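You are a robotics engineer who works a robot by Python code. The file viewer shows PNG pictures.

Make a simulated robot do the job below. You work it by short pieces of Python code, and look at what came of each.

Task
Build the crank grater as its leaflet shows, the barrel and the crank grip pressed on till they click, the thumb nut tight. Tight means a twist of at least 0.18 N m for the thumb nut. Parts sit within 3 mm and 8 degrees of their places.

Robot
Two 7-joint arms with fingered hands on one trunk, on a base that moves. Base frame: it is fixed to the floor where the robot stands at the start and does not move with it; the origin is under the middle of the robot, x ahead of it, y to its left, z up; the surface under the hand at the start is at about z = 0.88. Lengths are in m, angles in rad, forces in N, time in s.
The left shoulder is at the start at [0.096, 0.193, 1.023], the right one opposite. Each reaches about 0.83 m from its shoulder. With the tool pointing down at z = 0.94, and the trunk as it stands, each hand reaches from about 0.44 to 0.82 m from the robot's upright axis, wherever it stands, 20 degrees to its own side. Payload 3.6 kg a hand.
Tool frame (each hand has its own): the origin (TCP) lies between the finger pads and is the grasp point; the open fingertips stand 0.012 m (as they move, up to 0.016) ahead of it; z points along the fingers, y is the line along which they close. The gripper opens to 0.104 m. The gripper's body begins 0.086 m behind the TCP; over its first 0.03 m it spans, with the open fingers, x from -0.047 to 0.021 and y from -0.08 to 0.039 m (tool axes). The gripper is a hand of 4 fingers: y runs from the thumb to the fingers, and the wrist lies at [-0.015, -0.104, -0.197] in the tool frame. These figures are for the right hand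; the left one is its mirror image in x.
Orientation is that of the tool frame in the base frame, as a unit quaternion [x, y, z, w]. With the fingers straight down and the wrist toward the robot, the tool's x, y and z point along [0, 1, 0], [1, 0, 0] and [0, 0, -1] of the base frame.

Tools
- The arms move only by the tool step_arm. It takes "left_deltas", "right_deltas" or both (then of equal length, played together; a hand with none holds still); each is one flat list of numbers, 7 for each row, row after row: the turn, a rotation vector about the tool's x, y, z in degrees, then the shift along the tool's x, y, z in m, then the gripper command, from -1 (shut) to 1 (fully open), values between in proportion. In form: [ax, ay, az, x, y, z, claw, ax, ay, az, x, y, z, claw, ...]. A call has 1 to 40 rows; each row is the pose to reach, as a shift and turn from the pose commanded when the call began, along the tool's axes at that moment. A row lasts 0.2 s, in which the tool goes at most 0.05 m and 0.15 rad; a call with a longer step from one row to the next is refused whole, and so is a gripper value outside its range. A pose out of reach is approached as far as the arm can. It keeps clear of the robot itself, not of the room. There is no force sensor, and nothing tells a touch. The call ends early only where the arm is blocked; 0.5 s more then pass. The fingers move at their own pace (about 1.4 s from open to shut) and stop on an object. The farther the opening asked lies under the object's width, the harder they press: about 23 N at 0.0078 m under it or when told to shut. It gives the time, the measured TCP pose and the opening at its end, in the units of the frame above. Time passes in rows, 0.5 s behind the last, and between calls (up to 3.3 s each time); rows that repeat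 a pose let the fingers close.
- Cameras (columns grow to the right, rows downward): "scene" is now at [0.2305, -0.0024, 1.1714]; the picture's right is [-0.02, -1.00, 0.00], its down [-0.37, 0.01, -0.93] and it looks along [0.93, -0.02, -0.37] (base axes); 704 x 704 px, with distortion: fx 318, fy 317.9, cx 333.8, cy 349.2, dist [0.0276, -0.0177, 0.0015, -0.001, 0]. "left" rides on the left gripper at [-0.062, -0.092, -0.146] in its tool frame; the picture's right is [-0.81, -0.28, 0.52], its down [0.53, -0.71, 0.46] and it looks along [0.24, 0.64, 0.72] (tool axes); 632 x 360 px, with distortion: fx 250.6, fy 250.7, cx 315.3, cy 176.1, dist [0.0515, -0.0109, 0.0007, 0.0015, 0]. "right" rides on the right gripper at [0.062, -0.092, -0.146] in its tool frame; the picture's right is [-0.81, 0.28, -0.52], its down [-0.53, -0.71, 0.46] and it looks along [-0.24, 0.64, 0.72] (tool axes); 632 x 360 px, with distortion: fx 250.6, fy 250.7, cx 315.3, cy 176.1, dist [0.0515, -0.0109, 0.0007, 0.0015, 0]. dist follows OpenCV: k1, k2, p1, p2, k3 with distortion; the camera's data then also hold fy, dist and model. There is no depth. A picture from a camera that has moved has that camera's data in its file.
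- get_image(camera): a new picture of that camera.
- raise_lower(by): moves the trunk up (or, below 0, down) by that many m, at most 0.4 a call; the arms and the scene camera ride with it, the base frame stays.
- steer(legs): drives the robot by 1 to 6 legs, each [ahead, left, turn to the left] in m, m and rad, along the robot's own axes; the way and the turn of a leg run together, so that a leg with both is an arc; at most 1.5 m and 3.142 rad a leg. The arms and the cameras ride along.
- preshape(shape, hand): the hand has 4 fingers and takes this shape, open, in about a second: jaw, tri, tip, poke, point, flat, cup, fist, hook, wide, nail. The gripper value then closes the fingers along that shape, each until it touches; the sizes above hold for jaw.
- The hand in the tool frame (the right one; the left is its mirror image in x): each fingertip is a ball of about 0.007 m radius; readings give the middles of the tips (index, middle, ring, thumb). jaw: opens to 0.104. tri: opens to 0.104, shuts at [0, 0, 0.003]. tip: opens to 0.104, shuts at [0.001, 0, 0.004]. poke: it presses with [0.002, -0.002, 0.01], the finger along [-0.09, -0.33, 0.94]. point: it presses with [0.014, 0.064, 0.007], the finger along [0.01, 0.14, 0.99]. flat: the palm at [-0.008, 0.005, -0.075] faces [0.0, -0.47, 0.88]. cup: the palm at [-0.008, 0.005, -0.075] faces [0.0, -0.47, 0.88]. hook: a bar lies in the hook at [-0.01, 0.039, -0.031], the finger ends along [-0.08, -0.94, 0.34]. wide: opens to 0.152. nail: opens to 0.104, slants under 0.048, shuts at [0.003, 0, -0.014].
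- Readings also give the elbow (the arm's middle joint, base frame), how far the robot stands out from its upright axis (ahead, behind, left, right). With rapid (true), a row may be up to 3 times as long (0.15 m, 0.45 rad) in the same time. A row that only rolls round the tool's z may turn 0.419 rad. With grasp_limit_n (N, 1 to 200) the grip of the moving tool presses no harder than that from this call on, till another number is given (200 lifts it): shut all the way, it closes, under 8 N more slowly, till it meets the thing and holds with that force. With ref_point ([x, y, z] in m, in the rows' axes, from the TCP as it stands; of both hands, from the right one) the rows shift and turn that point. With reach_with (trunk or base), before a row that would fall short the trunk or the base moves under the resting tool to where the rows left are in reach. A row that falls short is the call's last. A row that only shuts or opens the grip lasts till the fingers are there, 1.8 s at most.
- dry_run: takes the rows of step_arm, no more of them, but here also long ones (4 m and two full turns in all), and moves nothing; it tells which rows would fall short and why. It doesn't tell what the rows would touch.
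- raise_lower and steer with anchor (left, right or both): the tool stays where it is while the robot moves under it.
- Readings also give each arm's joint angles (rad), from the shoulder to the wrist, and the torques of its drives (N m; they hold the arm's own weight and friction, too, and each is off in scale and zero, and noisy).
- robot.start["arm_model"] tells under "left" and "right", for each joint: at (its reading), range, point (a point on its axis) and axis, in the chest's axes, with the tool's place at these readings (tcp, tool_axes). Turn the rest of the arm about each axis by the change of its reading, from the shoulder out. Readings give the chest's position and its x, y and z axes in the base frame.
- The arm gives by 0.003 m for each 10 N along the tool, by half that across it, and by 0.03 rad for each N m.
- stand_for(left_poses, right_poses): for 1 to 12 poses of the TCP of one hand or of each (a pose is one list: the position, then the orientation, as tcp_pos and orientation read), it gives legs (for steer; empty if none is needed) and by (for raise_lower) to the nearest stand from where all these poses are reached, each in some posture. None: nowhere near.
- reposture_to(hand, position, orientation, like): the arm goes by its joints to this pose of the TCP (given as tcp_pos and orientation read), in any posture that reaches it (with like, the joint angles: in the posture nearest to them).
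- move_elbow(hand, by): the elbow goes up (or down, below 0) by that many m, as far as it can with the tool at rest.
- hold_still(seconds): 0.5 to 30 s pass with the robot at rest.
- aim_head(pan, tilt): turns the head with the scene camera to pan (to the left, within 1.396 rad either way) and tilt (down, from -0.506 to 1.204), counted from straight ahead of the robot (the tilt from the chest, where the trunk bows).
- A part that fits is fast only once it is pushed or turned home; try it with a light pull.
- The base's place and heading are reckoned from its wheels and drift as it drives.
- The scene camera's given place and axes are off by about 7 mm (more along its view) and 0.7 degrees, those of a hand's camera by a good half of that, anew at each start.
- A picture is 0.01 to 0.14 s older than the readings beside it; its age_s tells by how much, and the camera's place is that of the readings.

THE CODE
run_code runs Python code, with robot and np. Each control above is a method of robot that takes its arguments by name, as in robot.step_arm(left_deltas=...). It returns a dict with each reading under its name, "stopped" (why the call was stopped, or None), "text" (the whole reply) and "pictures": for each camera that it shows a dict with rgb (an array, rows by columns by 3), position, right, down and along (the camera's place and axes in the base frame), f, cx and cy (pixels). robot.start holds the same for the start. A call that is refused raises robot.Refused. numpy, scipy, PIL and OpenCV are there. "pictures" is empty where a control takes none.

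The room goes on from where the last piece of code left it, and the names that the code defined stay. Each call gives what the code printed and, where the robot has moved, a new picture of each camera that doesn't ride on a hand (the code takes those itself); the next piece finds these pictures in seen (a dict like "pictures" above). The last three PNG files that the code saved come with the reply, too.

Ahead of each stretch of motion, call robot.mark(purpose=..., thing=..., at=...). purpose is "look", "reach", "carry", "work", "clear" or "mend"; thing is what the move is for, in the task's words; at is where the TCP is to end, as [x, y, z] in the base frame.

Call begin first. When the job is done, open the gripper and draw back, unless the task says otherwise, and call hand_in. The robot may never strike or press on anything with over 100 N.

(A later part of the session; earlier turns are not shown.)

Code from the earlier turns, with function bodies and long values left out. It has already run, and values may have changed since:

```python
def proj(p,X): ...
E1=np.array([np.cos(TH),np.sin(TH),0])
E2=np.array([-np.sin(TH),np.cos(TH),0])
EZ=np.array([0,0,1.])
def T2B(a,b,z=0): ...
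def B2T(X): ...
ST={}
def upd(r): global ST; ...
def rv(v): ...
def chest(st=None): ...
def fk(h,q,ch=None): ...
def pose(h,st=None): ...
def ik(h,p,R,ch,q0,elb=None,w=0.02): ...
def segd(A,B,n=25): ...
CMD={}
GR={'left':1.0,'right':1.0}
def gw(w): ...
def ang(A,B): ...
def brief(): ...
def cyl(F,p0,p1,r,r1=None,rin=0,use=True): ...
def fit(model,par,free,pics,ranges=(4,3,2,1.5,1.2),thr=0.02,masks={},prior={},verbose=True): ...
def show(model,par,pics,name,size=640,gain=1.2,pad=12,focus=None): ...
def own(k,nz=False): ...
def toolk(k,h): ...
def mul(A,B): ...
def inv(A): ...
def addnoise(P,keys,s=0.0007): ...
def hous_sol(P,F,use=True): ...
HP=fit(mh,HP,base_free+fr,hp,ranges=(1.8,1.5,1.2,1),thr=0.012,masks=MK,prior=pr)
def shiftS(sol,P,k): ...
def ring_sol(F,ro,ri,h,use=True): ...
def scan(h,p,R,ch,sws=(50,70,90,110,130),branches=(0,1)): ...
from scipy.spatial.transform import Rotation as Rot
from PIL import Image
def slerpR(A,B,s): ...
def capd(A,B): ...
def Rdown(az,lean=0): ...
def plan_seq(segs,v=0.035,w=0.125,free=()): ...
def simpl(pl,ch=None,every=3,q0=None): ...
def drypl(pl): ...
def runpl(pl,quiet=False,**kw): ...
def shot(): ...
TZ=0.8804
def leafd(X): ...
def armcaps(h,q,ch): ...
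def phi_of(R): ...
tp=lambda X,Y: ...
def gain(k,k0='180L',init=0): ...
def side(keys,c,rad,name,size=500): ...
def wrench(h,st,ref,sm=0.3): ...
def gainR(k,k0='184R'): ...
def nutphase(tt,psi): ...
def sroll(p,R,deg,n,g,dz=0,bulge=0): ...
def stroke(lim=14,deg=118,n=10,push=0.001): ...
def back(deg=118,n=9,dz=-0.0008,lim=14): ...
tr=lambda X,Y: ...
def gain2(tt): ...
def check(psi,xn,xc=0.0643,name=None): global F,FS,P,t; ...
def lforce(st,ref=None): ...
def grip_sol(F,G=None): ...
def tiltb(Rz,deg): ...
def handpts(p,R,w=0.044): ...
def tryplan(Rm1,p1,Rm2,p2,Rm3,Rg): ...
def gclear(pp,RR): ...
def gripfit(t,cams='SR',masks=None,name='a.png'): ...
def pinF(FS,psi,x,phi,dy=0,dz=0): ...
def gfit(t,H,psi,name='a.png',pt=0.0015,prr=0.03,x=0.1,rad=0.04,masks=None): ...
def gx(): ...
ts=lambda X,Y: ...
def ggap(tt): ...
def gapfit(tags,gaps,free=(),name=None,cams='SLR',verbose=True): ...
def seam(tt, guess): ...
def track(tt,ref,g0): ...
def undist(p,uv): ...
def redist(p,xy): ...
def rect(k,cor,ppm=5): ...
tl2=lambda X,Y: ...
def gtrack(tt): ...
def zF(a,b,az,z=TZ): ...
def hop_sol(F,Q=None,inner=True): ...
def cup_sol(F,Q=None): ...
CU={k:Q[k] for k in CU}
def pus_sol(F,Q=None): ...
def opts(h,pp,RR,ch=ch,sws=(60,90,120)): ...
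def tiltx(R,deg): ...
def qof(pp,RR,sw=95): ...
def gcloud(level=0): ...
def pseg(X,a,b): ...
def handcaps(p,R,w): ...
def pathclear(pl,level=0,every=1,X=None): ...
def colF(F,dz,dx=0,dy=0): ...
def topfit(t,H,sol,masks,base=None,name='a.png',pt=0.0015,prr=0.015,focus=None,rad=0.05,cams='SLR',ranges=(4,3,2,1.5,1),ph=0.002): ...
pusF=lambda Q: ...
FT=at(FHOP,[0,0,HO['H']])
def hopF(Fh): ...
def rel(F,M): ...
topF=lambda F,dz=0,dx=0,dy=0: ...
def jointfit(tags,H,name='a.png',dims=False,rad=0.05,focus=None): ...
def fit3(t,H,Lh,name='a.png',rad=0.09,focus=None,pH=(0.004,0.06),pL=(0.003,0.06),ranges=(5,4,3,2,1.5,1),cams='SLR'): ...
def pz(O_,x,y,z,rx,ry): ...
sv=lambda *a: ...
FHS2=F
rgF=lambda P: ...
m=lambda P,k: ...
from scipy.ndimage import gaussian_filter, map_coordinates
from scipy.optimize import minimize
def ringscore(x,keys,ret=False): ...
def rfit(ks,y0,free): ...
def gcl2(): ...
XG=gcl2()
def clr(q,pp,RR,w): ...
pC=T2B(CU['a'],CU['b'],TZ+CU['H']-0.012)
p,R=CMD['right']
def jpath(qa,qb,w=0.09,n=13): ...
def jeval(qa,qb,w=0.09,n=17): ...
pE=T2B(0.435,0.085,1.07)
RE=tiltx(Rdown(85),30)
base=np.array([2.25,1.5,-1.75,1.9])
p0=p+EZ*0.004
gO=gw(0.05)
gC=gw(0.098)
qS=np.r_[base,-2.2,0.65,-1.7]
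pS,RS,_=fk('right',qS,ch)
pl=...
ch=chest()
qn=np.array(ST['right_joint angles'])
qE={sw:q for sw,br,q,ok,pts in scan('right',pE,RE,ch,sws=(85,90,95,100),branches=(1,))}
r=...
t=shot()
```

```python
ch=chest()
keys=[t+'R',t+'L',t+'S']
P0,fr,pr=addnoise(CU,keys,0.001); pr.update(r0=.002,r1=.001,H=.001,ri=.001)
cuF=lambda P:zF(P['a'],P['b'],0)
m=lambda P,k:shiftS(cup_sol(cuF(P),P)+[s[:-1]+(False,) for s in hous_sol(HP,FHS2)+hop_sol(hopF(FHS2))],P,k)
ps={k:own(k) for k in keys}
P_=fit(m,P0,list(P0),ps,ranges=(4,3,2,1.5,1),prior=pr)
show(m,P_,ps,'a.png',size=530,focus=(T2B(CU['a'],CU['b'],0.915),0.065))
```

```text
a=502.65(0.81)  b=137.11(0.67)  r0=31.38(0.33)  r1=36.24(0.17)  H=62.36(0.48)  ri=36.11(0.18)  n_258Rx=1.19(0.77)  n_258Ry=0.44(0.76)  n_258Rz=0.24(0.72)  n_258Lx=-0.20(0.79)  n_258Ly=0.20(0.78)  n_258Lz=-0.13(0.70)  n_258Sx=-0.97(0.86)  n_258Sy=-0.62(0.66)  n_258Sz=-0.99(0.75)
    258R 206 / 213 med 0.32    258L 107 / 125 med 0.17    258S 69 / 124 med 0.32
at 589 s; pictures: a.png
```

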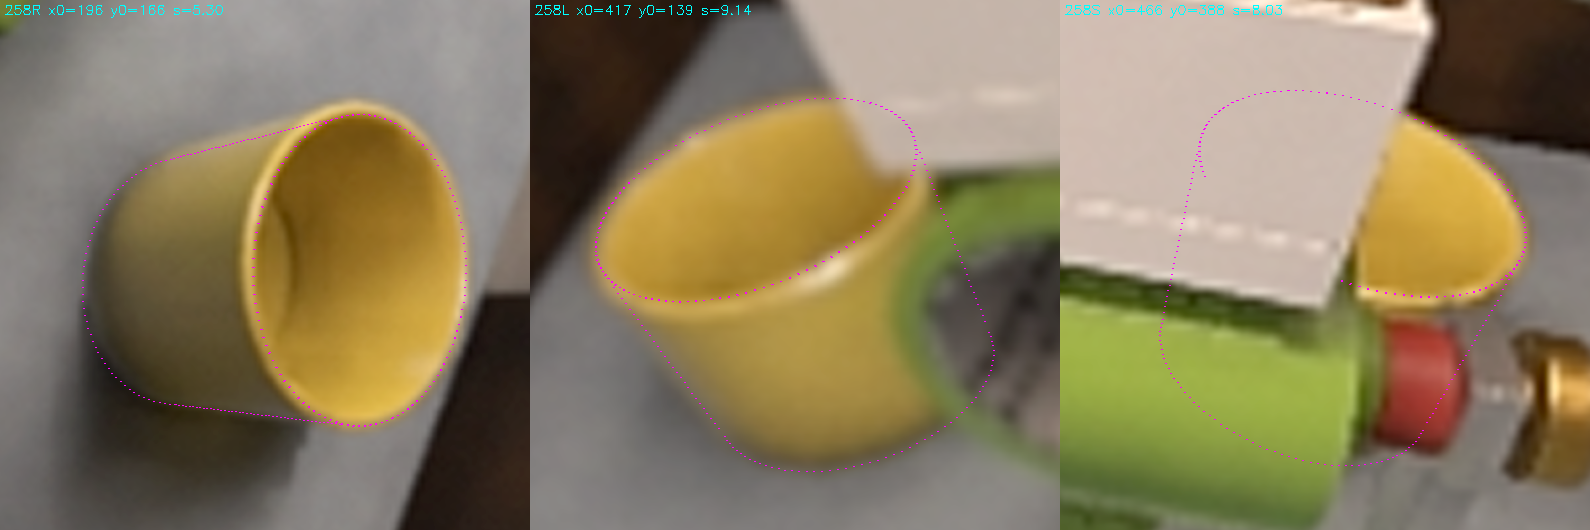

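```python
def chroma(k):
    p=dict(own(k)); x=p['rgb'].astype(float)+6; s=x.sum(2)
    c=np.stack([128+500*(x[...,0]-x[...,1])/s,40+350*(x[...,0]-x[...,2])/s,40+350*(x[...,1]-x[...,2])/s],2)
    p['rgb']=np.clip(c,0,255).astype(np.uint8)
    for kk in [kk for kk in p if kk not in own(k) or kk in('g','gray','lum','f32','lab')]: print('extra',kk)
    return p
print(own(t+'R').keys())
```

```text
dict_keys(['position', 'right', 'down', 'along', 'f', 'cx', 'cy', 'fy', 'dist', 'model', 'age_s', 'rgb', 'cam', 'st', 'R0'])
at 589 s; pictures: none, as the robot has not moved
```

```python
def chroma(k):
    p=dict(own(k)); p.pop('f32',None); x=p['rgb'].astype(float)+6; s=x.sum(2)
    c=np.stack([128+500*(x[...,0]-x[...,1])/s,40+350*(x[...,0]-x[...,2])/s,40+350*(x[...,1]-x[...,2])/s],2)
    p['rgb']=np.clip(c,0,255).astype(np.uint8); return p
def cup2(F,Q):
    return [cyl(F,[0,0,0],[0,0,Q['H']-0.003],Q['r0'],Q['r1'],use=[0,4,5]),cyl(F,[0,0,Q['H']-0.003],[0,0,Q['H']-0.0007],Q['rb'],use=[1])]
C2=dict(a=0.5026,b=0.1371,r0=0.0313,r1=0.0365,H=0.0635,rb=0.038)
P0,fr,pr=addnoise(C2,keys,0.001); pr.update(r0=.002,r1=.001,H=.001,rb=.001)
blk=lambda S_:[s[:-1]+([],) for s in S_]
m=lambda P,k:shiftS(cup2(cuF(P),P)+hous_sol(HP,FHS2)+hop_sol(hopF(FHS2)),P,k)
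ps={k:chroma(k) for k in keys}
P_=fit(m,P0,list(P0),ps,ranges=(3,2,1.5,1),prior=pr)
show(m,P_,ps,'a.png',size=530,focus=(T2B(CU['a'],CU['b'],0.915),0.065))
show(m,P_,{k:own(k) for k in keys},'b.png',size=530,focus=(T2B(CU['a'],CU['b'],0.915),0.065))
```

```text
a=502.81(0.31)  b=136.50(0.23)  r0=30.63(0.33)  r1=36.75(0.46)  H=63.65(0.30)  rb=36.93(0.15)  n_258Rx=2.30(0.09)  n_258Ry=1.48(0.32)  n_258Rz=-0.75(0.18)  n_258Lx=-0.45(0.40)  n_258Ly=0.01(0.45)  n_258Lz=-0.66(0.45)  n_258Sx=0.01(0.59)  n_258Sy=-0.28(0.12)  n_258Sz=-0.71(0.51)
    258R 405 / 518 med 0.34    258L 305 / 465 med 0.36    258S 295 / 415 med 0.35
at 589 s; pictures: a.png, b.png
```

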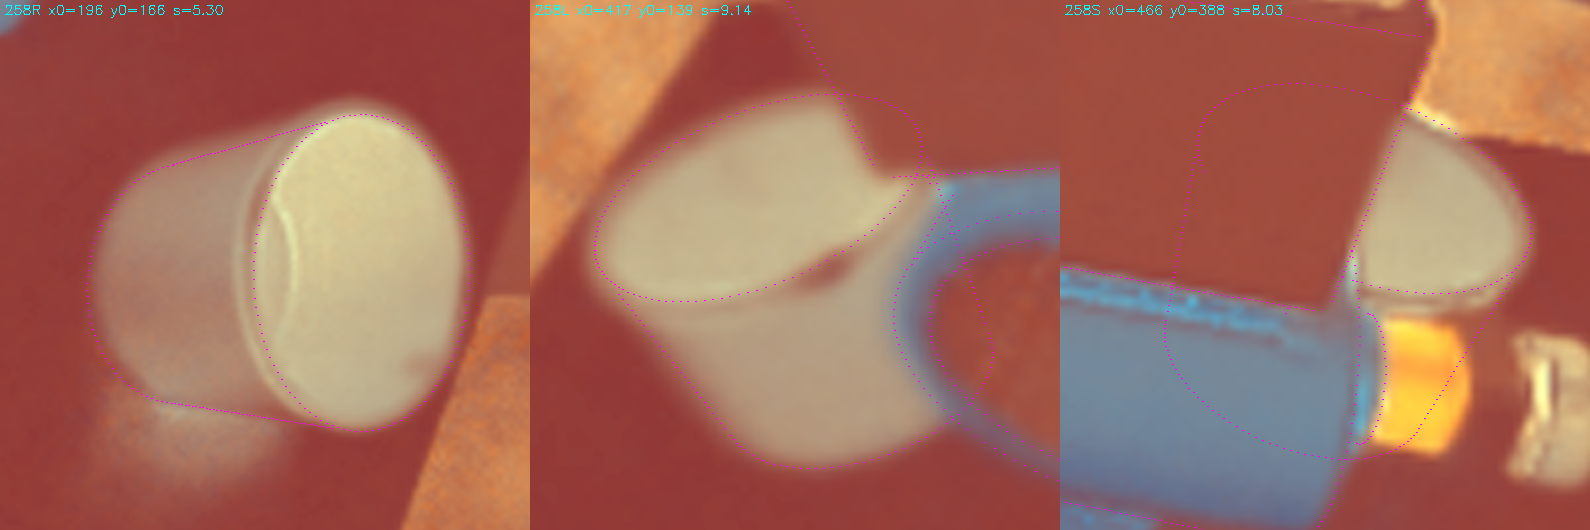

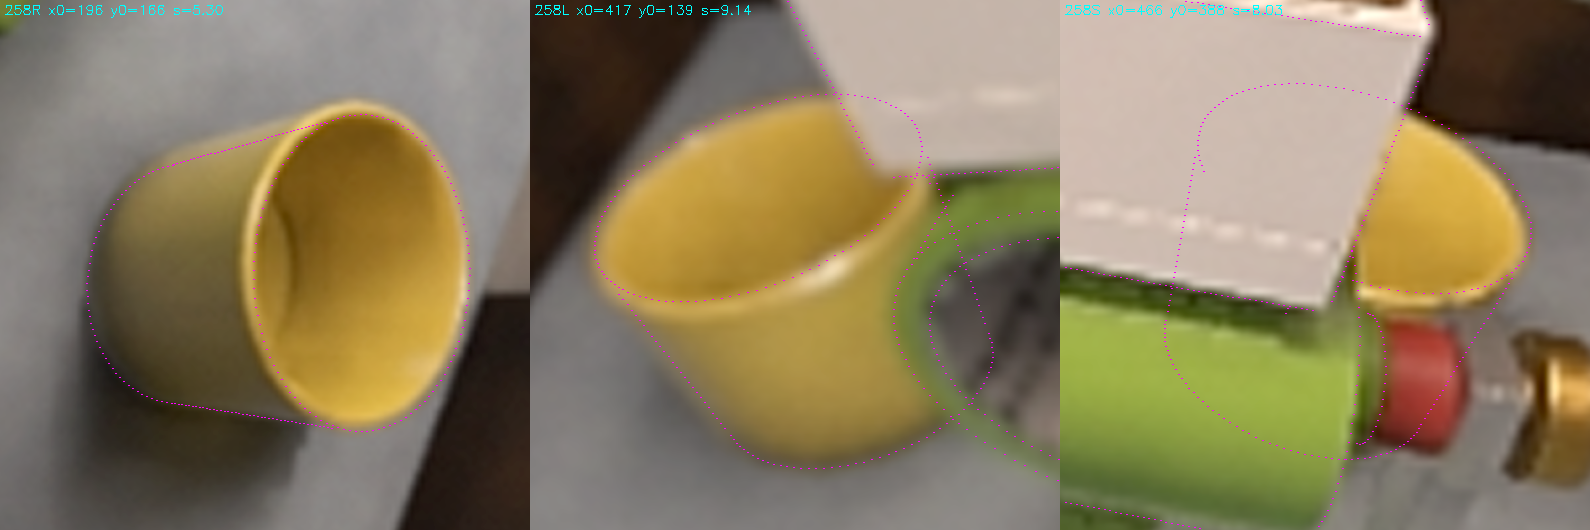

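```python
from scipy.ndimage import gaussian_laplace
def ridgeim(k,s=0.9): 
    x=own(k)['rgb'].astype(float); return -gaussian_laplace(np.sqrt(x[...,0]+x[...,1]),s)*s*s
TH=np.linspace(0,2*np.pi,180,endpoint=False); UU=np.stack([np.cos(TH),np.sin(TH),0*TH],1)
def yel(k):
    x=own(k)['rgb'].astype(float)+6; s=x.sum(2); return gaussian_filter((((x[...,1]-x[...,2])/s>0.07)&((x[...,0]-x[...,1])/s>0.0)).astype(float),1.0)
def rimscore(Fr,r,ks,IM):
    tot=0
    for k in ks:
        uv=proj(own(k),Fr[0]+(UU*r)@Fr[1].T); v=map_coordinates(IM[k],[uv[:,1],uv[:,0]],order=1); tot+=np.sum(np.tanh(v/0.6))
    return tot
IM={k:ridgeim(k)*(yel(k)>0.2) for k in keys}
x0=np.array([501.5,137,63,36.8])
f=lambda x,ks:-rimscore(zF(x[0]/1e3,x[1]/1e3,0,TZ+x[2]/1e3),x[3]/1e3,ks,IM)
s=minimize(f,x0,args=(keys,),method='Nelder-Mead',options=dict(initial_simplex=x0+np.vstack([np.zeros(4),np.eye(4)*0.7]))); x=s.x; print(np.round(x,2),s.fun)
s=minimize(lambda w:f(np.r_[w,x[2:]],keys[:1]),x[:2],method='Nelder-Mead',options=dict(initial_simplex=x[:2]+np.vstack([np.zeros(2),np.eye(2)*0.7]))); print('R only',np.round(s.x,2))
show(lambda P,k:[cyl(zF(x[0]/1e3,x[1]/1e3,0,TZ+x[2]/1e3),[0,0,-1e-5],[0,0,0],x[3]/1e3,use=[1]),cyl(zF(x[0]/1e3,x[1]/1e3,0),[0,0,0],[0,0,0.06],0.0315,0.0372,use=[0,4,5])],{}, {k:own(k) for k in keys},'a.png',size=530,focus=(T2B(CU['a'],CU['b'],0.915),0.065))
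```

```text
[502.11 138.9   61.24  36.26] -330.6770628063647
R only [503.33 139.17]
at 589 s; pictures: a.png
```

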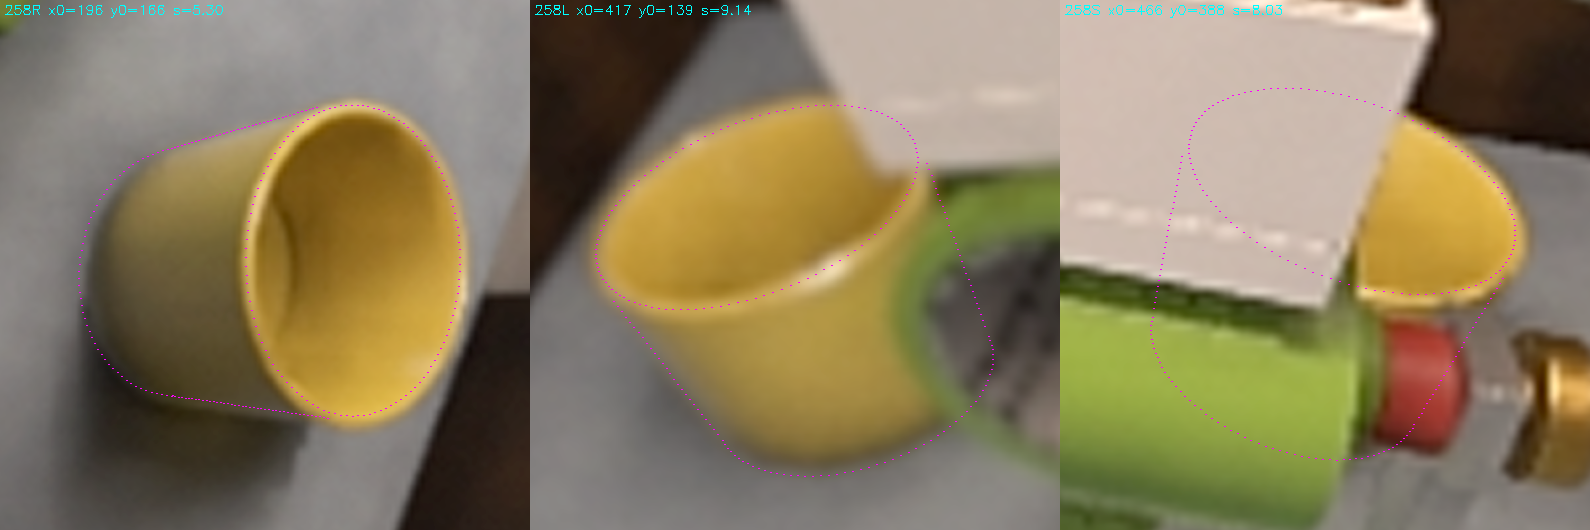

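```python
Fc0=zF(0.5025,0.1380,0); Rc1=tiltx(Rdown(85),30)
pC=Fc0[0]+EZ*0.0505-Rc1[:,2]*0.0037
gC=gw(0.099)
pl=plan_seq([dict(right=[(pC-Rc1[:,2]*0.04+EZ*0.025,Rc1,gC),(pC,Rc1,gC,0.02)],ease=True,v=0.03)])
simpl(pl,every=3); print(pathclear(pl,X=XG))
robot.mark(purpose='reach',thing='cup',at=[float(x) for x in pC])
r=runpl(pl,grasp_limit_n=10)
t=shot()
side([t+'R',t+'L',t+'S'],pC,0.09,'a.png',size=530)
```

```text
0  | r [0.44 0.09 1.06] [ 2.1  1.4 -1.8  1.7  1.9 -0.8 -1.3] e0.000 elb[ 0.09 -0.13  1.24] leaf 0.519 | arms 0.275
3  | r [0.48 0.13 1.  ] [ 2.   1.3 -1.8  1.5  2.  -0.6 -1.3] e0.000 elb[ 0.13 -0.1   1.24] leaf 0.493 | arms 0.275
6  | r [0.49 0.14 0.95] [ 1.9  1.2 -1.8  1.4  2.1 -0.5 -1.5] e0.000 elb[ 0.15 -0.08  1.22] leaf 0.503 | arms 0.275
8  | r [0.5  0.14 0.93] [ 1.8  1.1 -1.8  1.3  2.2 -0.5 -1.5] e0.000 elb[ 0.16 -0.07  1.21] leaf 0.509 | arms 0.275
[(73, 54), (64, 51), (58, 50), (54, 47), (51, 47), (51, 46), (53, 49), (53, 53), (54, 56)]
left T [0.33   0.4991 1.1998] cmd-meas mm [-0.   0.9  0.2] 0.37deg w 0.0 q [1.676, 0.621, -0.852, 1.702, 1.482, -1.058, -0.091] elb [-0.015  0.742  1.183] leaf 0.204
right T [0.5008 0.1378 0.9343] cmd-meas mm [-0.1  0.4 -0.2] 0.19deg w 0.0963 q [1.765, 1.143, -1.717, 1.319, 2.117, -0.546, -1.51] elb [ 0.154 -0.069  1.203] leaf 0.611
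at 591 s; pictures: scene, a.png
```

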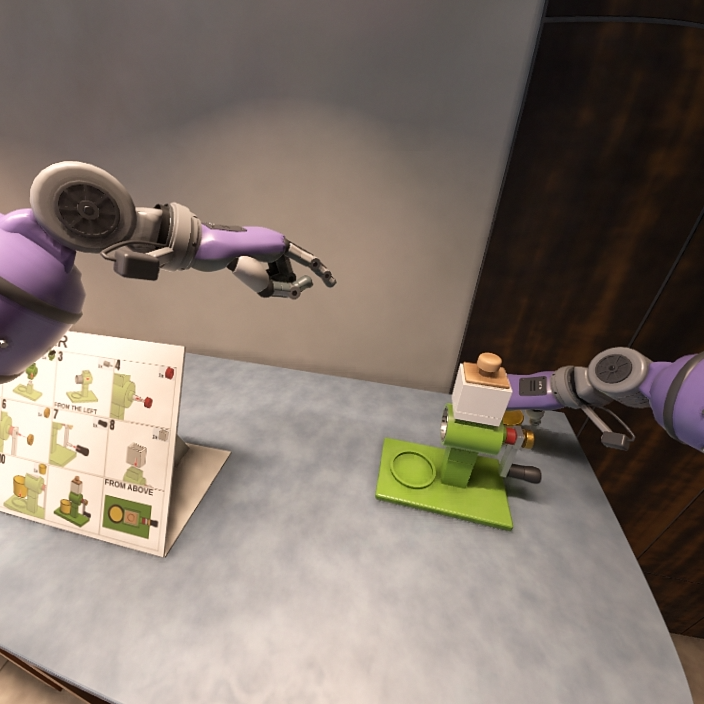

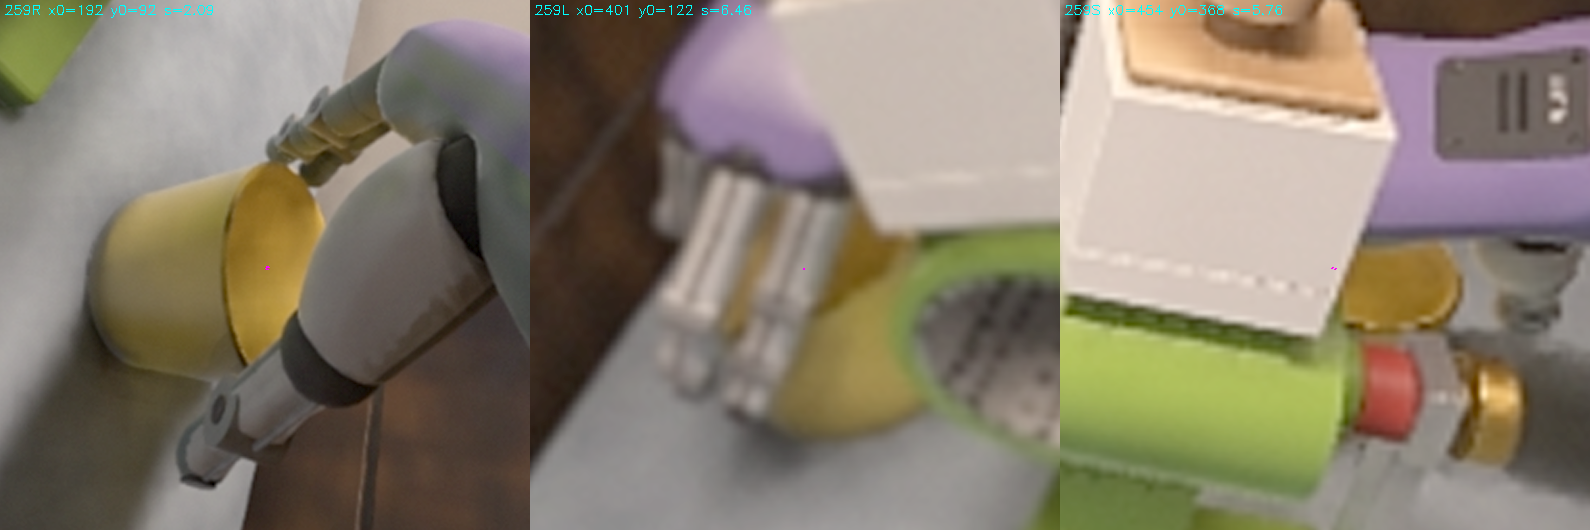

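```python
r=runpl(plan_seq([dict(right=[(pC,Rc1,-1)],n=1)]),grasp_limit_n=10)
print(ST['right_fingertips'])
t=shot()
Hc0=mul(inv(pose('right')),Fc0)
show(lambda P,k:cup2(Fc0,dict(C2,r0=0.0312,r1=0.0372,rb=0.0378,H=0.0635)),{}, {k:own(k) for k in ['259R',t+'R',t+'L']},'a.png',size=530,focus=(pC-EZ*0.015,0.08))
```

```text
left T [0.3299 0.4991 1.1999] cmd-meas mm [0.1 0.9 0.1] 0.52deg w 0.0 q [1.676, 0.621, -0.852, 1.702, 1.484, -1.058, -0.091] elb [-0.015  0.742  1.183] leaf 0.204
right T [0.5006 0.1373 0.9347] cmd-meas mm [ 0.1  0.9 -0.6] 0.12deg w 0.0752 q [1.766, 1.145, -1.719, 1.321, 2.114, -0.546, -1.506] elb [ 0.154 -0.069  1.204] leaf 0.612
[[0.0088, 0.047, 0.0063], [-0.0093, 0.0448, 0.004], [-0.0251, -0.0069, -0.06], [0.0003, -0.0397, 0.0036]]
at 593 s; pictures: scene, a.png
```

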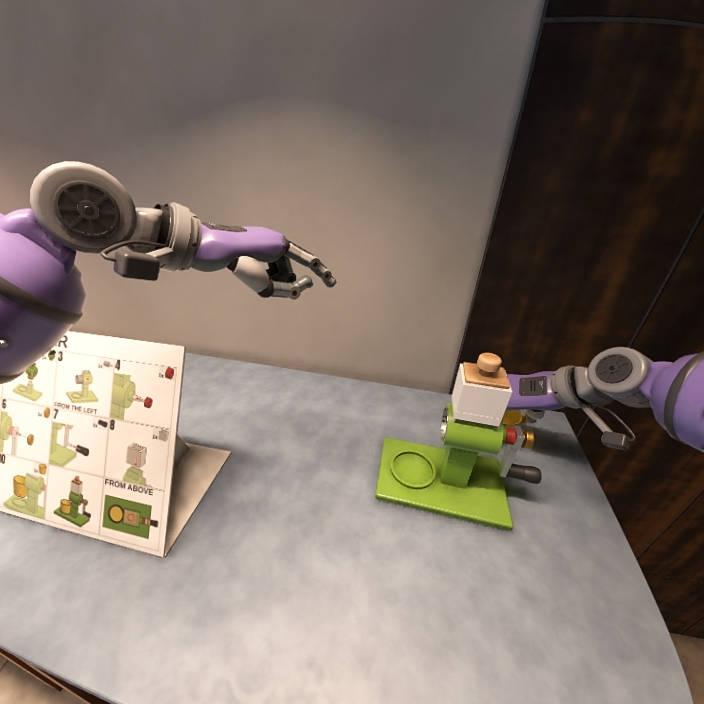

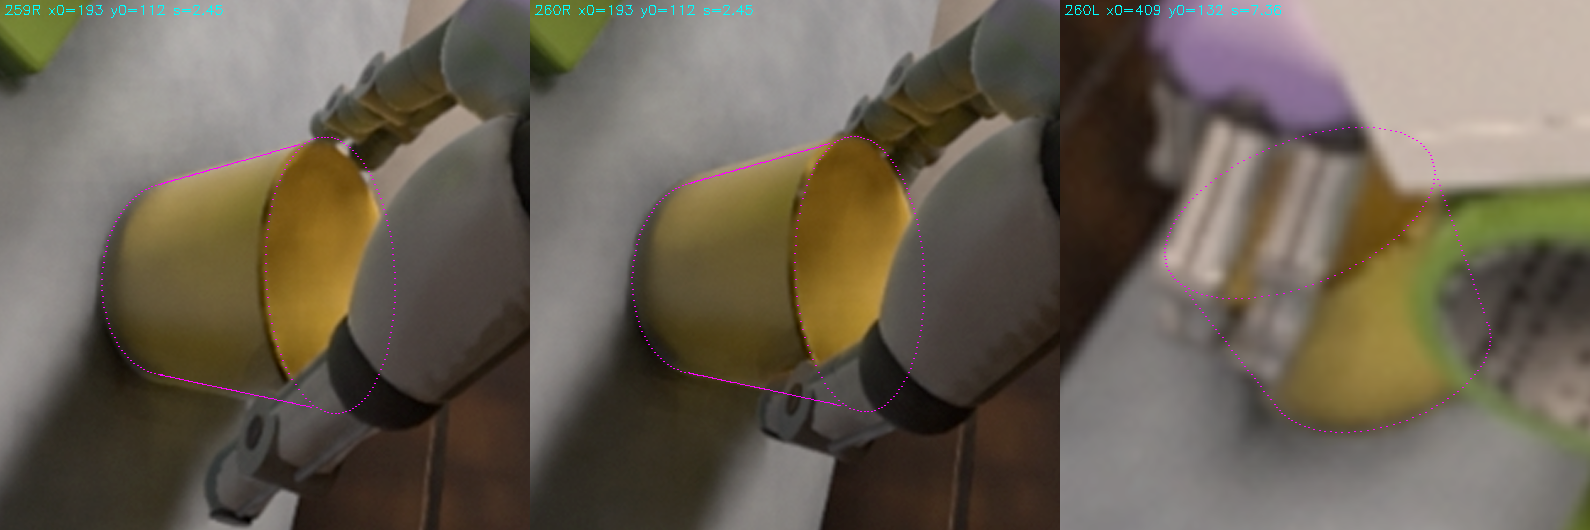

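```python
Hc=(Hc0[0]+np.array([0,0.001,0]),Hc0[1])
RC=T2B(0.3578,0.3008,0.8950)
def cupP(a,b,zb,phi):  # cup bottom centre -> tool pose
    RR=tiltx(Rdown(phi),30); return (T2B(a,b,zb)-RR@Hc[0],RR,-1)
def cupclr(pp,RR,X):
    F_=mul((pp,RR),Hc); L=(X-F_[0])@F_[1]; rr=np.hypot(L[:,0],L[:,1])-(0.0312+0.007*np.clip(L[:,2]/0.0635,0,1)); dz=np.maximum(-L[:,2],L[:,2]-0.0635)
    return int(1000*np.min(np.where((rr>0)&(dz>0),np.hypot(rr,dz),np.maximum(rr,dz))))
def leftcaps(q):
    pl_,Rl,_=fk('left',q,ch); cs=armcaps('left',q,ch)
    cs.append((pl_+Rl@np.array([-0.012,0.062,0.0]),pl_+Rl@np.array([-0.008,0.03,-0.085]),0.012)); return cs
def fullcheck(pl):
    q=np.array(ST['right_joint angles']); ql=np.array(ST['left_joint angles'])
    for i,(pp,RR,g) in enumerate(pl['right']):
        q,e,er,pts=ik('right',pp,RR,ch,q)
        if 'left' in pl: ql=ik('left',*pl['left'][i][:2],ch,ql)[0]
        cs=armcaps('right',q,ch)+handcaps(pp,RR,0.078 if g<0 else 0.052*(g+1))+[(pp,pp-EZ*0.02,0.04)]
        print(i,np.round(B2T(pp),3),np.round(q,1),'e%.3f'%e,'clr',clr(q,pp,RR,0.078 if g<0 else 0.052*(g+1)),'cup',cupclr(pp,RR,XG),'left %.3f'%capd(leftcaps(ql),cs),'leaf %.2f'%min(leafd(segd(c[0],c[1])).min()-c[2] for c in cs))
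p,R=CMD['right']
way=[(p+EZ*0.02,R,-1,0.012),cupP(0.485,0.135,0.98,80),cupP(0.46,0.17,1.075,62),cupP(0.45,0.27,1.095,42),cupP(0.405,0.345,1.04,28),cupP(0.362,0.335,0.945,25),(*cupP(0.358,0.320,0.912,25),0.02)]
pl=plan_seq([dict(right=way,ease=True,v=0.035)])
fullcheck(pl); print(drypl(pl))
```

```text
0 [0.501 0.138 0.94 ] [ 1.8  1.1 -1.7  1.3  2.1 -0.6 -1.5] e0.000 clr (55, 59, 55) cup 97 left 0.275 leaf 0.50
1 [0.501 0.138 0.952] [ 1.8  1.2 -1.7  1.3  2.1 -0.6 -1.5] e0.000 clr (58, 62, 55) cup 98 left 0.275 leaf 0.50
2 [0.495 0.137 0.98 ] [ 1.9  1.2 -1.7  1.4  2.  -0.6 -1.3] e0.000 clr (60, 72, 56) cup 88 left 0.275 leaf 0.49
3 [0.488 0.135 1.012] [ 2.   1.2 -1.8  1.5  1.9 -0.6 -1.2] e0.000 clr (61, 90, 56) cup 79 left 0.275 leaf 0.48
4 [0.48  0.137 1.044] [ 2.1  1.3 -1.8  1.6  1.8 -0.7 -1. ] e0.000 clr (53, 96, 49) cup 75 left 0.275 leaf 0.47
5 [0.472 0.149 1.074] [ 2.1  1.3 -1.8  1.7  1.6 -0.8 -0.7] e0.000 clr (44, 87, 44) cup 66 left 0.259 leaf 0.46
6 [0.464 0.16  1.105] [ 2.2  1.3 -1.7  1.8  1.4 -0.9 -0.4] e0.000 clr (47, 85, 57) cup 59 left 0.236 leaf 0.44
7 [0.457 0.175 1.13 ] [ 2.3  1.2 -1.7  1.8  1.3 -1.  -0.2] e0.000 clr (55, 87, 65) cup 48 left 0.214 leaf 0.43
8 [0.454 0.208 1.137] [ 2.3  1.1 -1.7  1.8  1.2 -1.1  0.1] e0.000 clr (50, 75, 46) cup 41 left 0.179 leaf 0.40
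9 [0.45  0.24  1.143] [ 2.3  1.  -1.7  1.8  1.1 -1.2  0.3] e0.000 clr (57, 81, 33) cup 38 left 0.147 leaf 0.37
10 [0.446 0.272 1.148] [ 2.3  0.9 -1.7  1.8  1.1 -1.3  0.4] e0.000 clr (71, 99, 28) cup 35 left 0.116 leaf 0.33
11 [0.432 0.296 1.13 ] [ 2.3  0.8 -1.7  1.8  1.  -1.4  0.6] e0.000 clr (66, 105, 5) cup 27 left 0.088 leaf 0.29
12 [0.417 0.321 1.113] [ 2.2  0.7 -1.8  1.8  1.  -1.4  0.8] e0.000 clr (67, 119, 19) cup 31 left 0.059 leaf 0.25
13 [0.403 0.345 1.095] [ 2.2  0.6 -1.8  1.8  0.9 -1.5  0.9] e0.000 clr (78, 136, 46) cup 46 left 0.035 leaf 0.21
14 [0.389 0.343 1.065] [ 2.1  0.6 -1.8  1.8  0.9 -1.5  1. ] e0.000 clr (67, 126, 41) cup 39 left 0.050 leaf 0.21
15 [0.376 0.34  1.035] [ 2.1  0.6 -1.8  1.9  0.8 -1.6  1.1] e0.000 clr (62, 123, 36) cup 31 left 0.072 leaf 0.21
16 [0.362 0.336 1.005] [ 2.   0.6 -1.9  1.9  0.8 -1.6  1.2] e0.000 clr (57, 126, 34) cup 28 left 0.088 leaf 0.21
17 [0.358 0.329 0.985] [ 2.   0.6 -1.9  1.9  0.7 -1.6  1.2] e0.000 clr (47, 122, 32) cup 20 left 0.101 leaf 0.21
18 [0.356 0.324 0.972] [ 2.   0.6 -1.9  1.9  0.7 -1.5  1.2] e0.000 clr (40, 118, 34) cup 16 left 0.110 leaf 0.22
19 [0.355 0.321 0.966] [ 2.   0.6 -1.9  2.   0.7 -1.5  1.2] e0.000 clr (37, 116, 35) cup 16 left 0.115 leaf 0.22
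True
at 593 s; pictures: scene
```

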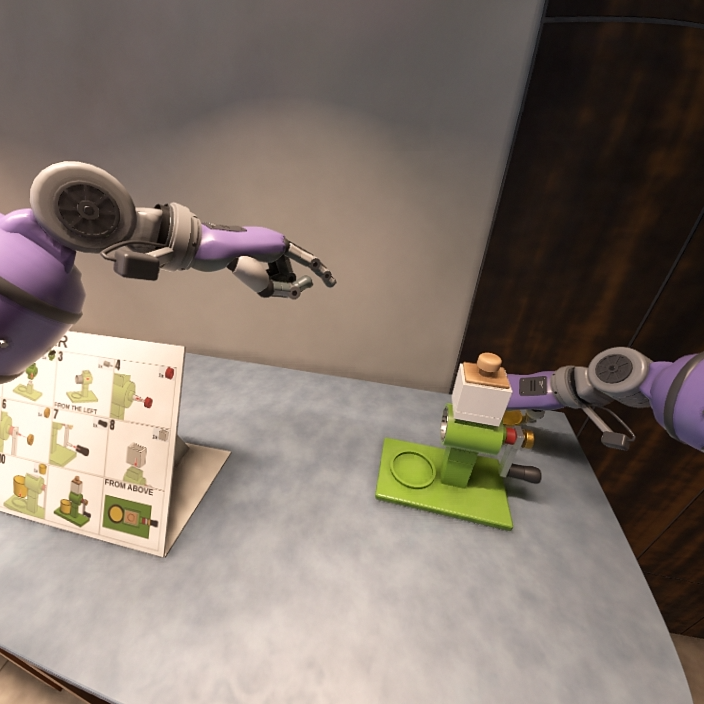

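```python
way=[(p+EZ*0.02,R,-1,0.012),cupP(0.49,0.135,0.98,80),cupP(0.468,0.17,1.085,62),cupP(0.462,0.25,1.115,46),cupP(0.445,0.32,1.095,33),cupP(0.40,0.35,1.02,27),cupP(0.362,0.335,0.945,25),(*cupP(0.358,0.320,0.912,25),0.02)]
pL,RL=CMD['left']
pl=plan_seq([dict(right=way,ease=True,v=0.035)])
N=len(pl['right']); pL2=T2B(0.33,0.57,1.22)
pl['left']=[(pL+(pL2-pL)*(lambda s:s*s*(3-2*s))(min(1,(i+1)/10)),RL,GR['left']) for i in range(N)]
fullcheck(pl); print(drypl(pl)); simpl({'left':pl['left']},every=10)
```

```text
0 [0.501 0.138 0.94 ] [ 1.8  1.1 -1.7  1.3  2.1 -0.6 -1.5] e0.000 clr (55, 59, 55) cup 97 left 0.275 leaf 0.50
1 [0.501 0.138 0.952] [ 1.8  1.2 -1.7  1.3  2.1 -0.6 -1.5] e0.000 clr (58, 62, 55) cup 98 left 0.275 leaf 0.50
2 [0.496 0.137 0.981] [ 1.9  1.2 -1.7  1.4  2.  -0.6 -1.3] e0.000 clr (61, 72, 57) cup 89 left 0.275 leaf 0.49
3 [0.491 0.135 1.013] [ 2.   1.2 -1.8  1.5  1.9 -0.6 -1.2] e0.000 clr (64, 91, 59) cup 82 left 0.275 leaf 0.49
4 [0.485 0.137 1.046] [ 2.1  1.3 -1.8  1.6  1.8 -0.7 -1. ] e0.000 clr (57, 96, 54) cup 80 left 0.275 leaf 0.48
5 [0.479 0.148 1.077] [ 2.1  1.3 -1.8  1.6  1.6 -0.8 -0.7] e0.000 clr (50, 90, 51) cup 72 left 0.275 leaf 0.46
6 [0.472 0.158 1.108] [ 2.2  1.2 -1.7  1.7  1.5 -0.9 -0.5] e0.000 clr (55, 89, 65) cup 66 left 0.275 leaf 0.45
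7 [0.466 0.169 1.139] [ 2.3  1.2 -1.7  1.8  1.4 -1.  -0.3] e0.000 clr (68, 97, 77) cup 59 left 0.275 leaf 0.44
8 [0.463 0.2   1.151] [ 2.3  1.1 -1.7  1.8  1.3 -1.  -0. ] e0.000 clr (67, 88, 65) cup 52 left 0.256 leaf 0.41
9 [0.461 0.231 1.162] [ 2.3  1.  -1.7  1.8  1.2 -1.1  0.2] e0.000 clr (76, 95, 54) cup 51 left 0.226 leaf 0.38
10 [0.456 0.262 1.166] [ 2.3  0.9 -1.7  1.7  1.1 -1.2  0.3] e0.000 clr (85, 108, 46) cup 46 left 0.194 leaf 0.35
11 [0.449 0.294 1.157] [ 2.3  0.8 -1.7  1.7  1.1 -1.3  0.5] e0.000 clr (91, 120, 34) cup 44 left 0.164 leaf 0.30
12 [0.44  0.322 1.146] [ 2.3  0.7 -1.8  1.7  1.  -1.4  0.7] e0.000 clr (96, 138, 32) cup 51 left 0.128 leaf 0.26
13 [0.424 0.333 1.118] [ 2.2  0.6 -1.8  1.7  1.  -1.4  0.8] e0.000 clr (82, 133, 33) cup 45 left 0.117 leaf 0.23
14 [0.408 0.344 1.091] [ 2.2  0.6 -1.8  1.8  1.  -1.5  0.9] e0.000 clr (76, 132, 45) cup 47 left 0.108 leaf 0.21
15 [0.392 0.349 1.064] [ 2.2  0.6 -1.8  1.8  0.9 -1.5  1. ] e0.000 clr (73, 131, 46) cup 45 left 0.113 leaf 0.20
16 [0.377 0.343 1.034] [ 2.1  0.6 -1.9  1.9  0.9 -1.5  1.1] e0.000 clr (66, 125, 39) cup 34 left 0.133 leaf 0.20
17 [0.362 0.337 1.005] [ 2.1  0.6 -1.9  1.9  0.8 -1.6  1.2] e0.000 clr (59, 126, 35) cup 28 left 0.153 leaf 0.21
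18 [0.358 0.33  0.985] [ 2.   0.6 -1.9  1.9  0.8 -1.5  1.2] e0.000 clr (47, 122, 32) cup 20 left 0.166 leaf 0.21
19 [0.356 0.324 0.972] [ 2.   0.6 -1.9  1.9  0.7 -1.5  1.2] e0.000 clr (40, 118, 34) cup 16 left 0.176 leaf 0.22
20 [0.355 0.321 0.966] [ 2.   0.6 -1.9  2.   0.7 -1.5  1.2] e0.000 clr (37, 116, 35) cup 16 left 0.180 leaf 0.22
True
0  | l [0.33 0.5  1.2 ] [ 1.7  0.6 -0.9  1.7  1.5 -1.1 -0.1] e0.000 elb[-0.02  0.74  1.18] leaf 0.124 | arms 0.275
10  | l [0.33 0.57 1.22] [ 1.7  0.7 -0.8  1.5  1.6 -1.1 -0.3] e0.000 elb[-0.03  0.76  1.19] leaf 0.087 | arms 0.275
20  | l [0.33 0.57 1.22] [ 1.7  0.7 -0.8  1.5  1.6 -1.1 -0.3] e0.000 elb[-0.03  0.76  1.19] leaf 0.087 | arms 0.275
at 593 s; pictures: scene
```

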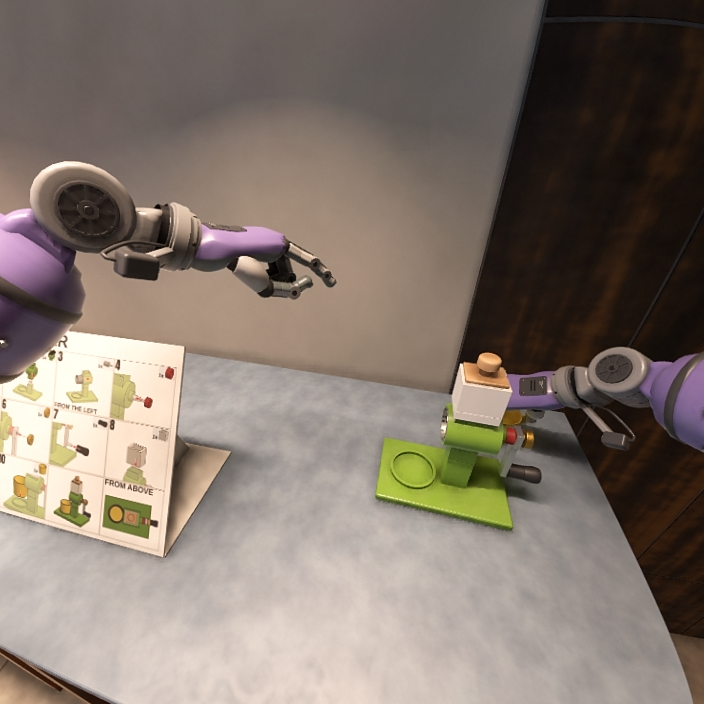

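```python
robot.mark(purpose='carry',thing='cup',at=[float(x) for x in cupP(0.3578,0.3008,0.895,25)[0]])
r=runpl({'right':pl['right'][:4]},grasp_limit_n=10)
t=shot(); print(ST['right_fingertips'])
CQ=dict(r0=0.0312,r1=0.0372,rb=0.0378,H=0.0635)
show(lambda P,k:cup2(mul(toolk(t+'R','right'),Hc),CQ),{}, {k:own(k) for k in [t+'R',t+'L',t+'S']},'a.png',size=530,focus=(pose('right')[0]-EZ*0.015,0.07))
```

```text
left T [0.33   0.4991 1.1995] cmd-meas mm [-0.   0.9  0.5] 0.43deg w 0.0 q [1.662, 0.621, -0.855, 1.698, 1.482, -1.051, -0.098] elb [-0.017  0.742  1.184] leaf 0.204
right T [0.4904 0.134  1.0136] cmd-meas mm [ 0.8  0.6 -0.1] 0.19deg w 0.0748 q [1.965, 1.23, -1.756, 1.478, 1.895, -0.646, -1.185] elb [ 0.137 -0.088  1.237] leaf 0.606
[[0.0093, 0.0457, 0.0055], [-0.0093, 0.0448, 0.004], [-0.0249, -0.0042, -0.0658], [0.0012, -0.0388, 0.0024]]
at 594 s; pictures: scene, a.png
```

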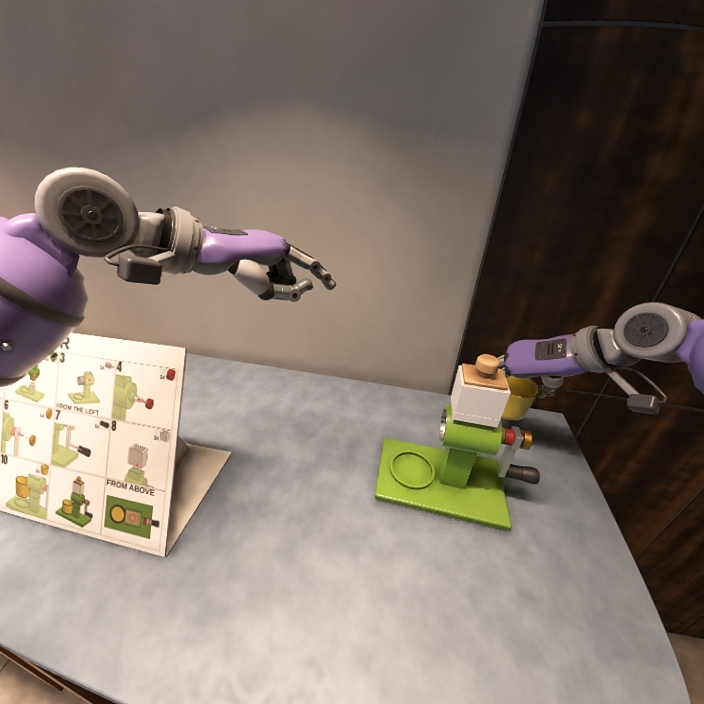

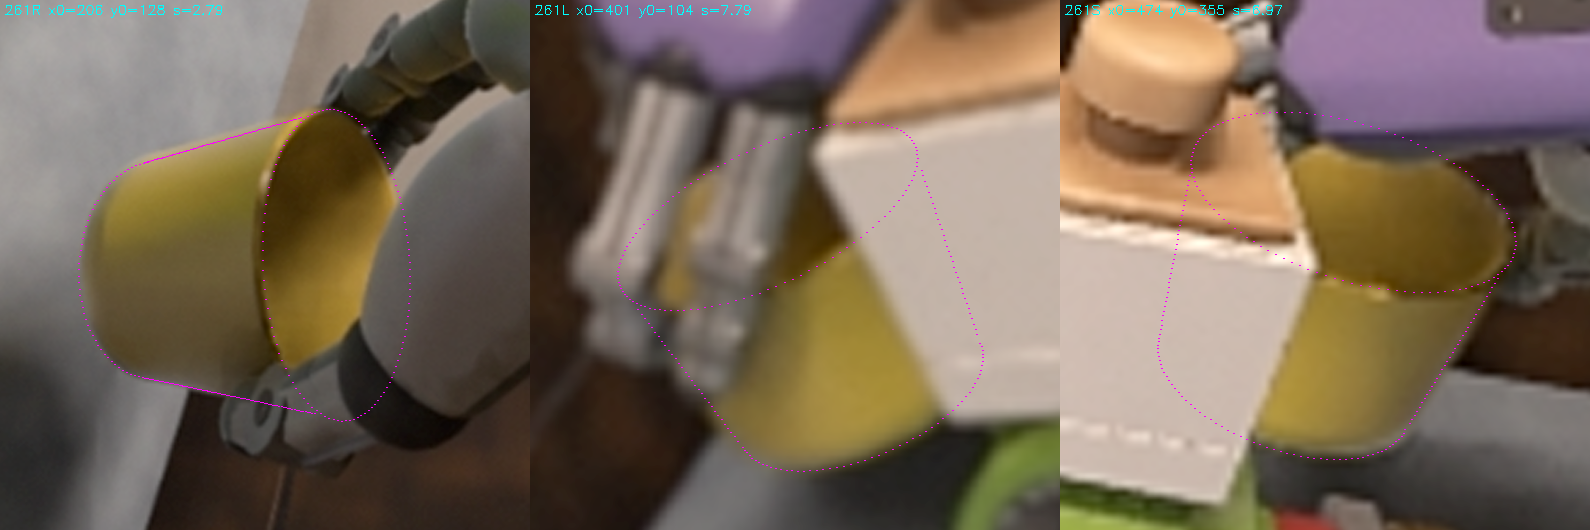

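```python
rest=pl['right'][4:]; N=len(rest); pL2=T2B(0.33,0.565,1.245)
pl2={'right':rest,'left':[(pL+(pL2-pL)*(lambda s:s*s*(3-2*s))(min(1,(i+1)/8)),RL,GR['left']) for i in range(N)]}
r=runpl(pl2,grasp_limit_n=10)
t=shot(); print(ST['right_fingertips'])
show(lambda P,k:cup2(mul(toolk(t+'R','right'),Hc),CQ)+ring_sol(zF(0.3578,0.3008,0,0.895),0.0388,0.0345,0.006),{}, {k:own(k) for k in [t+'R',t+'L',t+'S']},'a.png',size=530,focus=(pose('right')[0]-EZ*0.035,0.08))
```

```text
left T [0.3306 0.5625 1.2451] cmd-meas mm [-0.6  2.5 -0.1] 0.52deg w 0.0 q [1.747, 0.656, -0.77, 1.527, 1.635, -1.18, -0.269] elb [-0.022  0.752  1.206] leaf 0.236
right T [0.3548 0.3199 0.9662] cmd-meas mm [0.6 1.  0.1] 0.41deg w 0.074 q [2.054, 0.588, -2.012, 1.951, 0.747, -1.485, 1.265] elb [0.228 0.086 1.254] leaf 0.291
[[0.0093, 0.0457, 0.0055], [-0.0093, 0.0448, 0.004], [-0.0249, -0.0042, -0.0658], [-0.001, -0.0387, 0.003]]
at 598 s; pictures: scene, a.png
```

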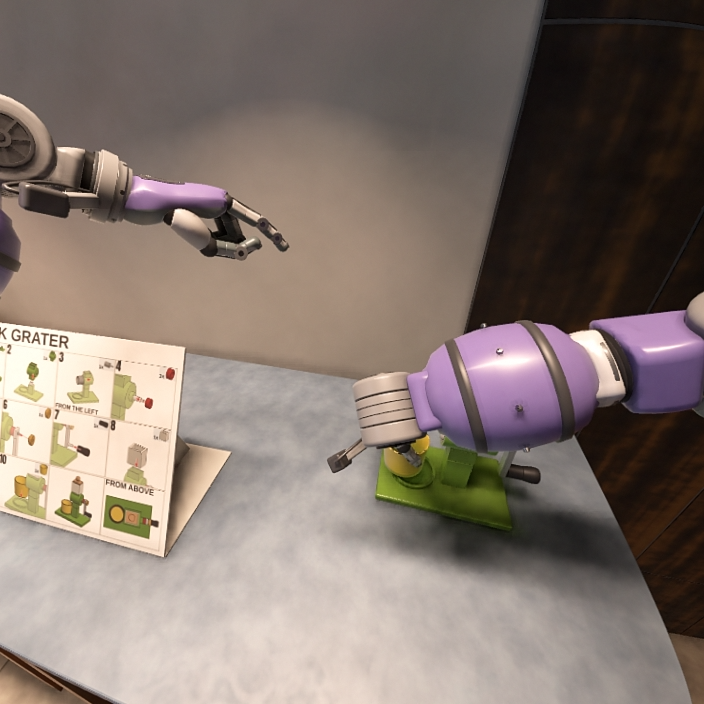

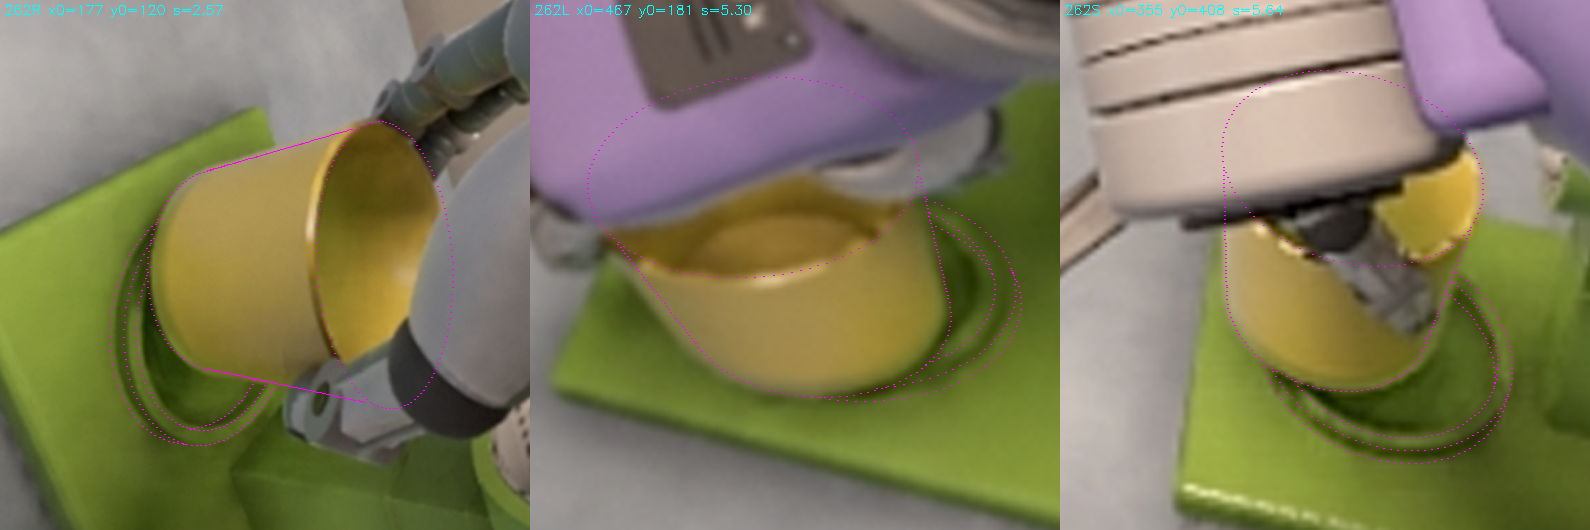

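```python
def cm(poly,x0,y0,s): return [(x0+u/s,y0+v/s) for u,v in poly]
RMc=[cm([(275,400),(320,345),(390,325),(400,260),(430,190),(530,150),(530,530),(380,480)],177,120,2.57),cm([(360,112),(440,20),(530,20),(530,160),(440,195)],177,120,2.57)]
def cupfit(t,H,masks,name='a.png',pt=0.002,prr=0.02,ranges=(3,2,1.5,1),cams='SLR',F0=None,rad=0.075):
    keys=[t+c for c in cams]; F0=F0 or mul(toolk(t+'R','right'),H)
    P={'m'+a:0. for a in 'xyz'}; P.update({'r_m'+a:0. for a in 'xy'}); pr={n:(prr if n[0]=='r' else pt) for n in P}
    P['r0']=CQ['r0']; pr['r0']=0.0005; P['r1']=CQ['r1']; pr['r1']=0.0005
    P,fr,p2=addnoise(P,keys,0.0007); pr.update(p2)
    FM=lambda P:(F0[0]+np.array([P['mx'],P['my'],P['mz']]),F0[1]@rv([P['r_mx'],P['r_my'],0]))
    m=lambda P,k:shiftS([cyl(FM(P),[0,0,0],[0,0,0.0605],P['r0'],P['r1'],use=[0,4,5]),cyl(FM(P),[0,0,0.0605],[0,0,0.0615],0.0365,use=[1] if False else [4])],P,k)
    ps={k:own(k) for k in keys}; P=fit(m,P,list(P),ps,ranges=ranges,masks=masks,prior=pr,thr=0.015,verbose=False)
    M=FM(P); print(t,'cup bottom T',np.round(B2T(M[0])*1000,1),'axis',np.round(np.degrees([M[1][:,2]@E1,M[1][:,2]@E2]),2),'r',round(P['r0']*1000,1),round(P['r1']*1000,1))
    if name: show(lambda P,k:m(P,k)+ring_sol(zF(0.3578,0.3008,0,0.895),0.0388,0.0345,0.006),P,ps,name,focus=(M[0]+EZ*0.02,rad),size=530)
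    return M,P
mk={t+'R':RMc,t+'L':[cm([(0,0),(530,0),(530,150),(420,225),(280,200),(120,262),(0,280)],467,181,5.3)],t+'S':[cm([(0,0),(530,0),(530,150),(410,150),(330,200),(395,290),(385,350),(330,350),(240,270),(150,240),(0,240)],365,408,5.64)]}
M,P=cupfit(t,Hc,mk)
print('predicted',np.round(B2T(mul(toolk(t+'R','right'),Hc)[0])*1000,1))
```

```text
262 cup bottom T [359.3 319.1 913.1] axis [0.92 0.35] r 33.0 37.7
predicted [357.9 319.7 911.5]
at 598 s; pictures: a.png
```

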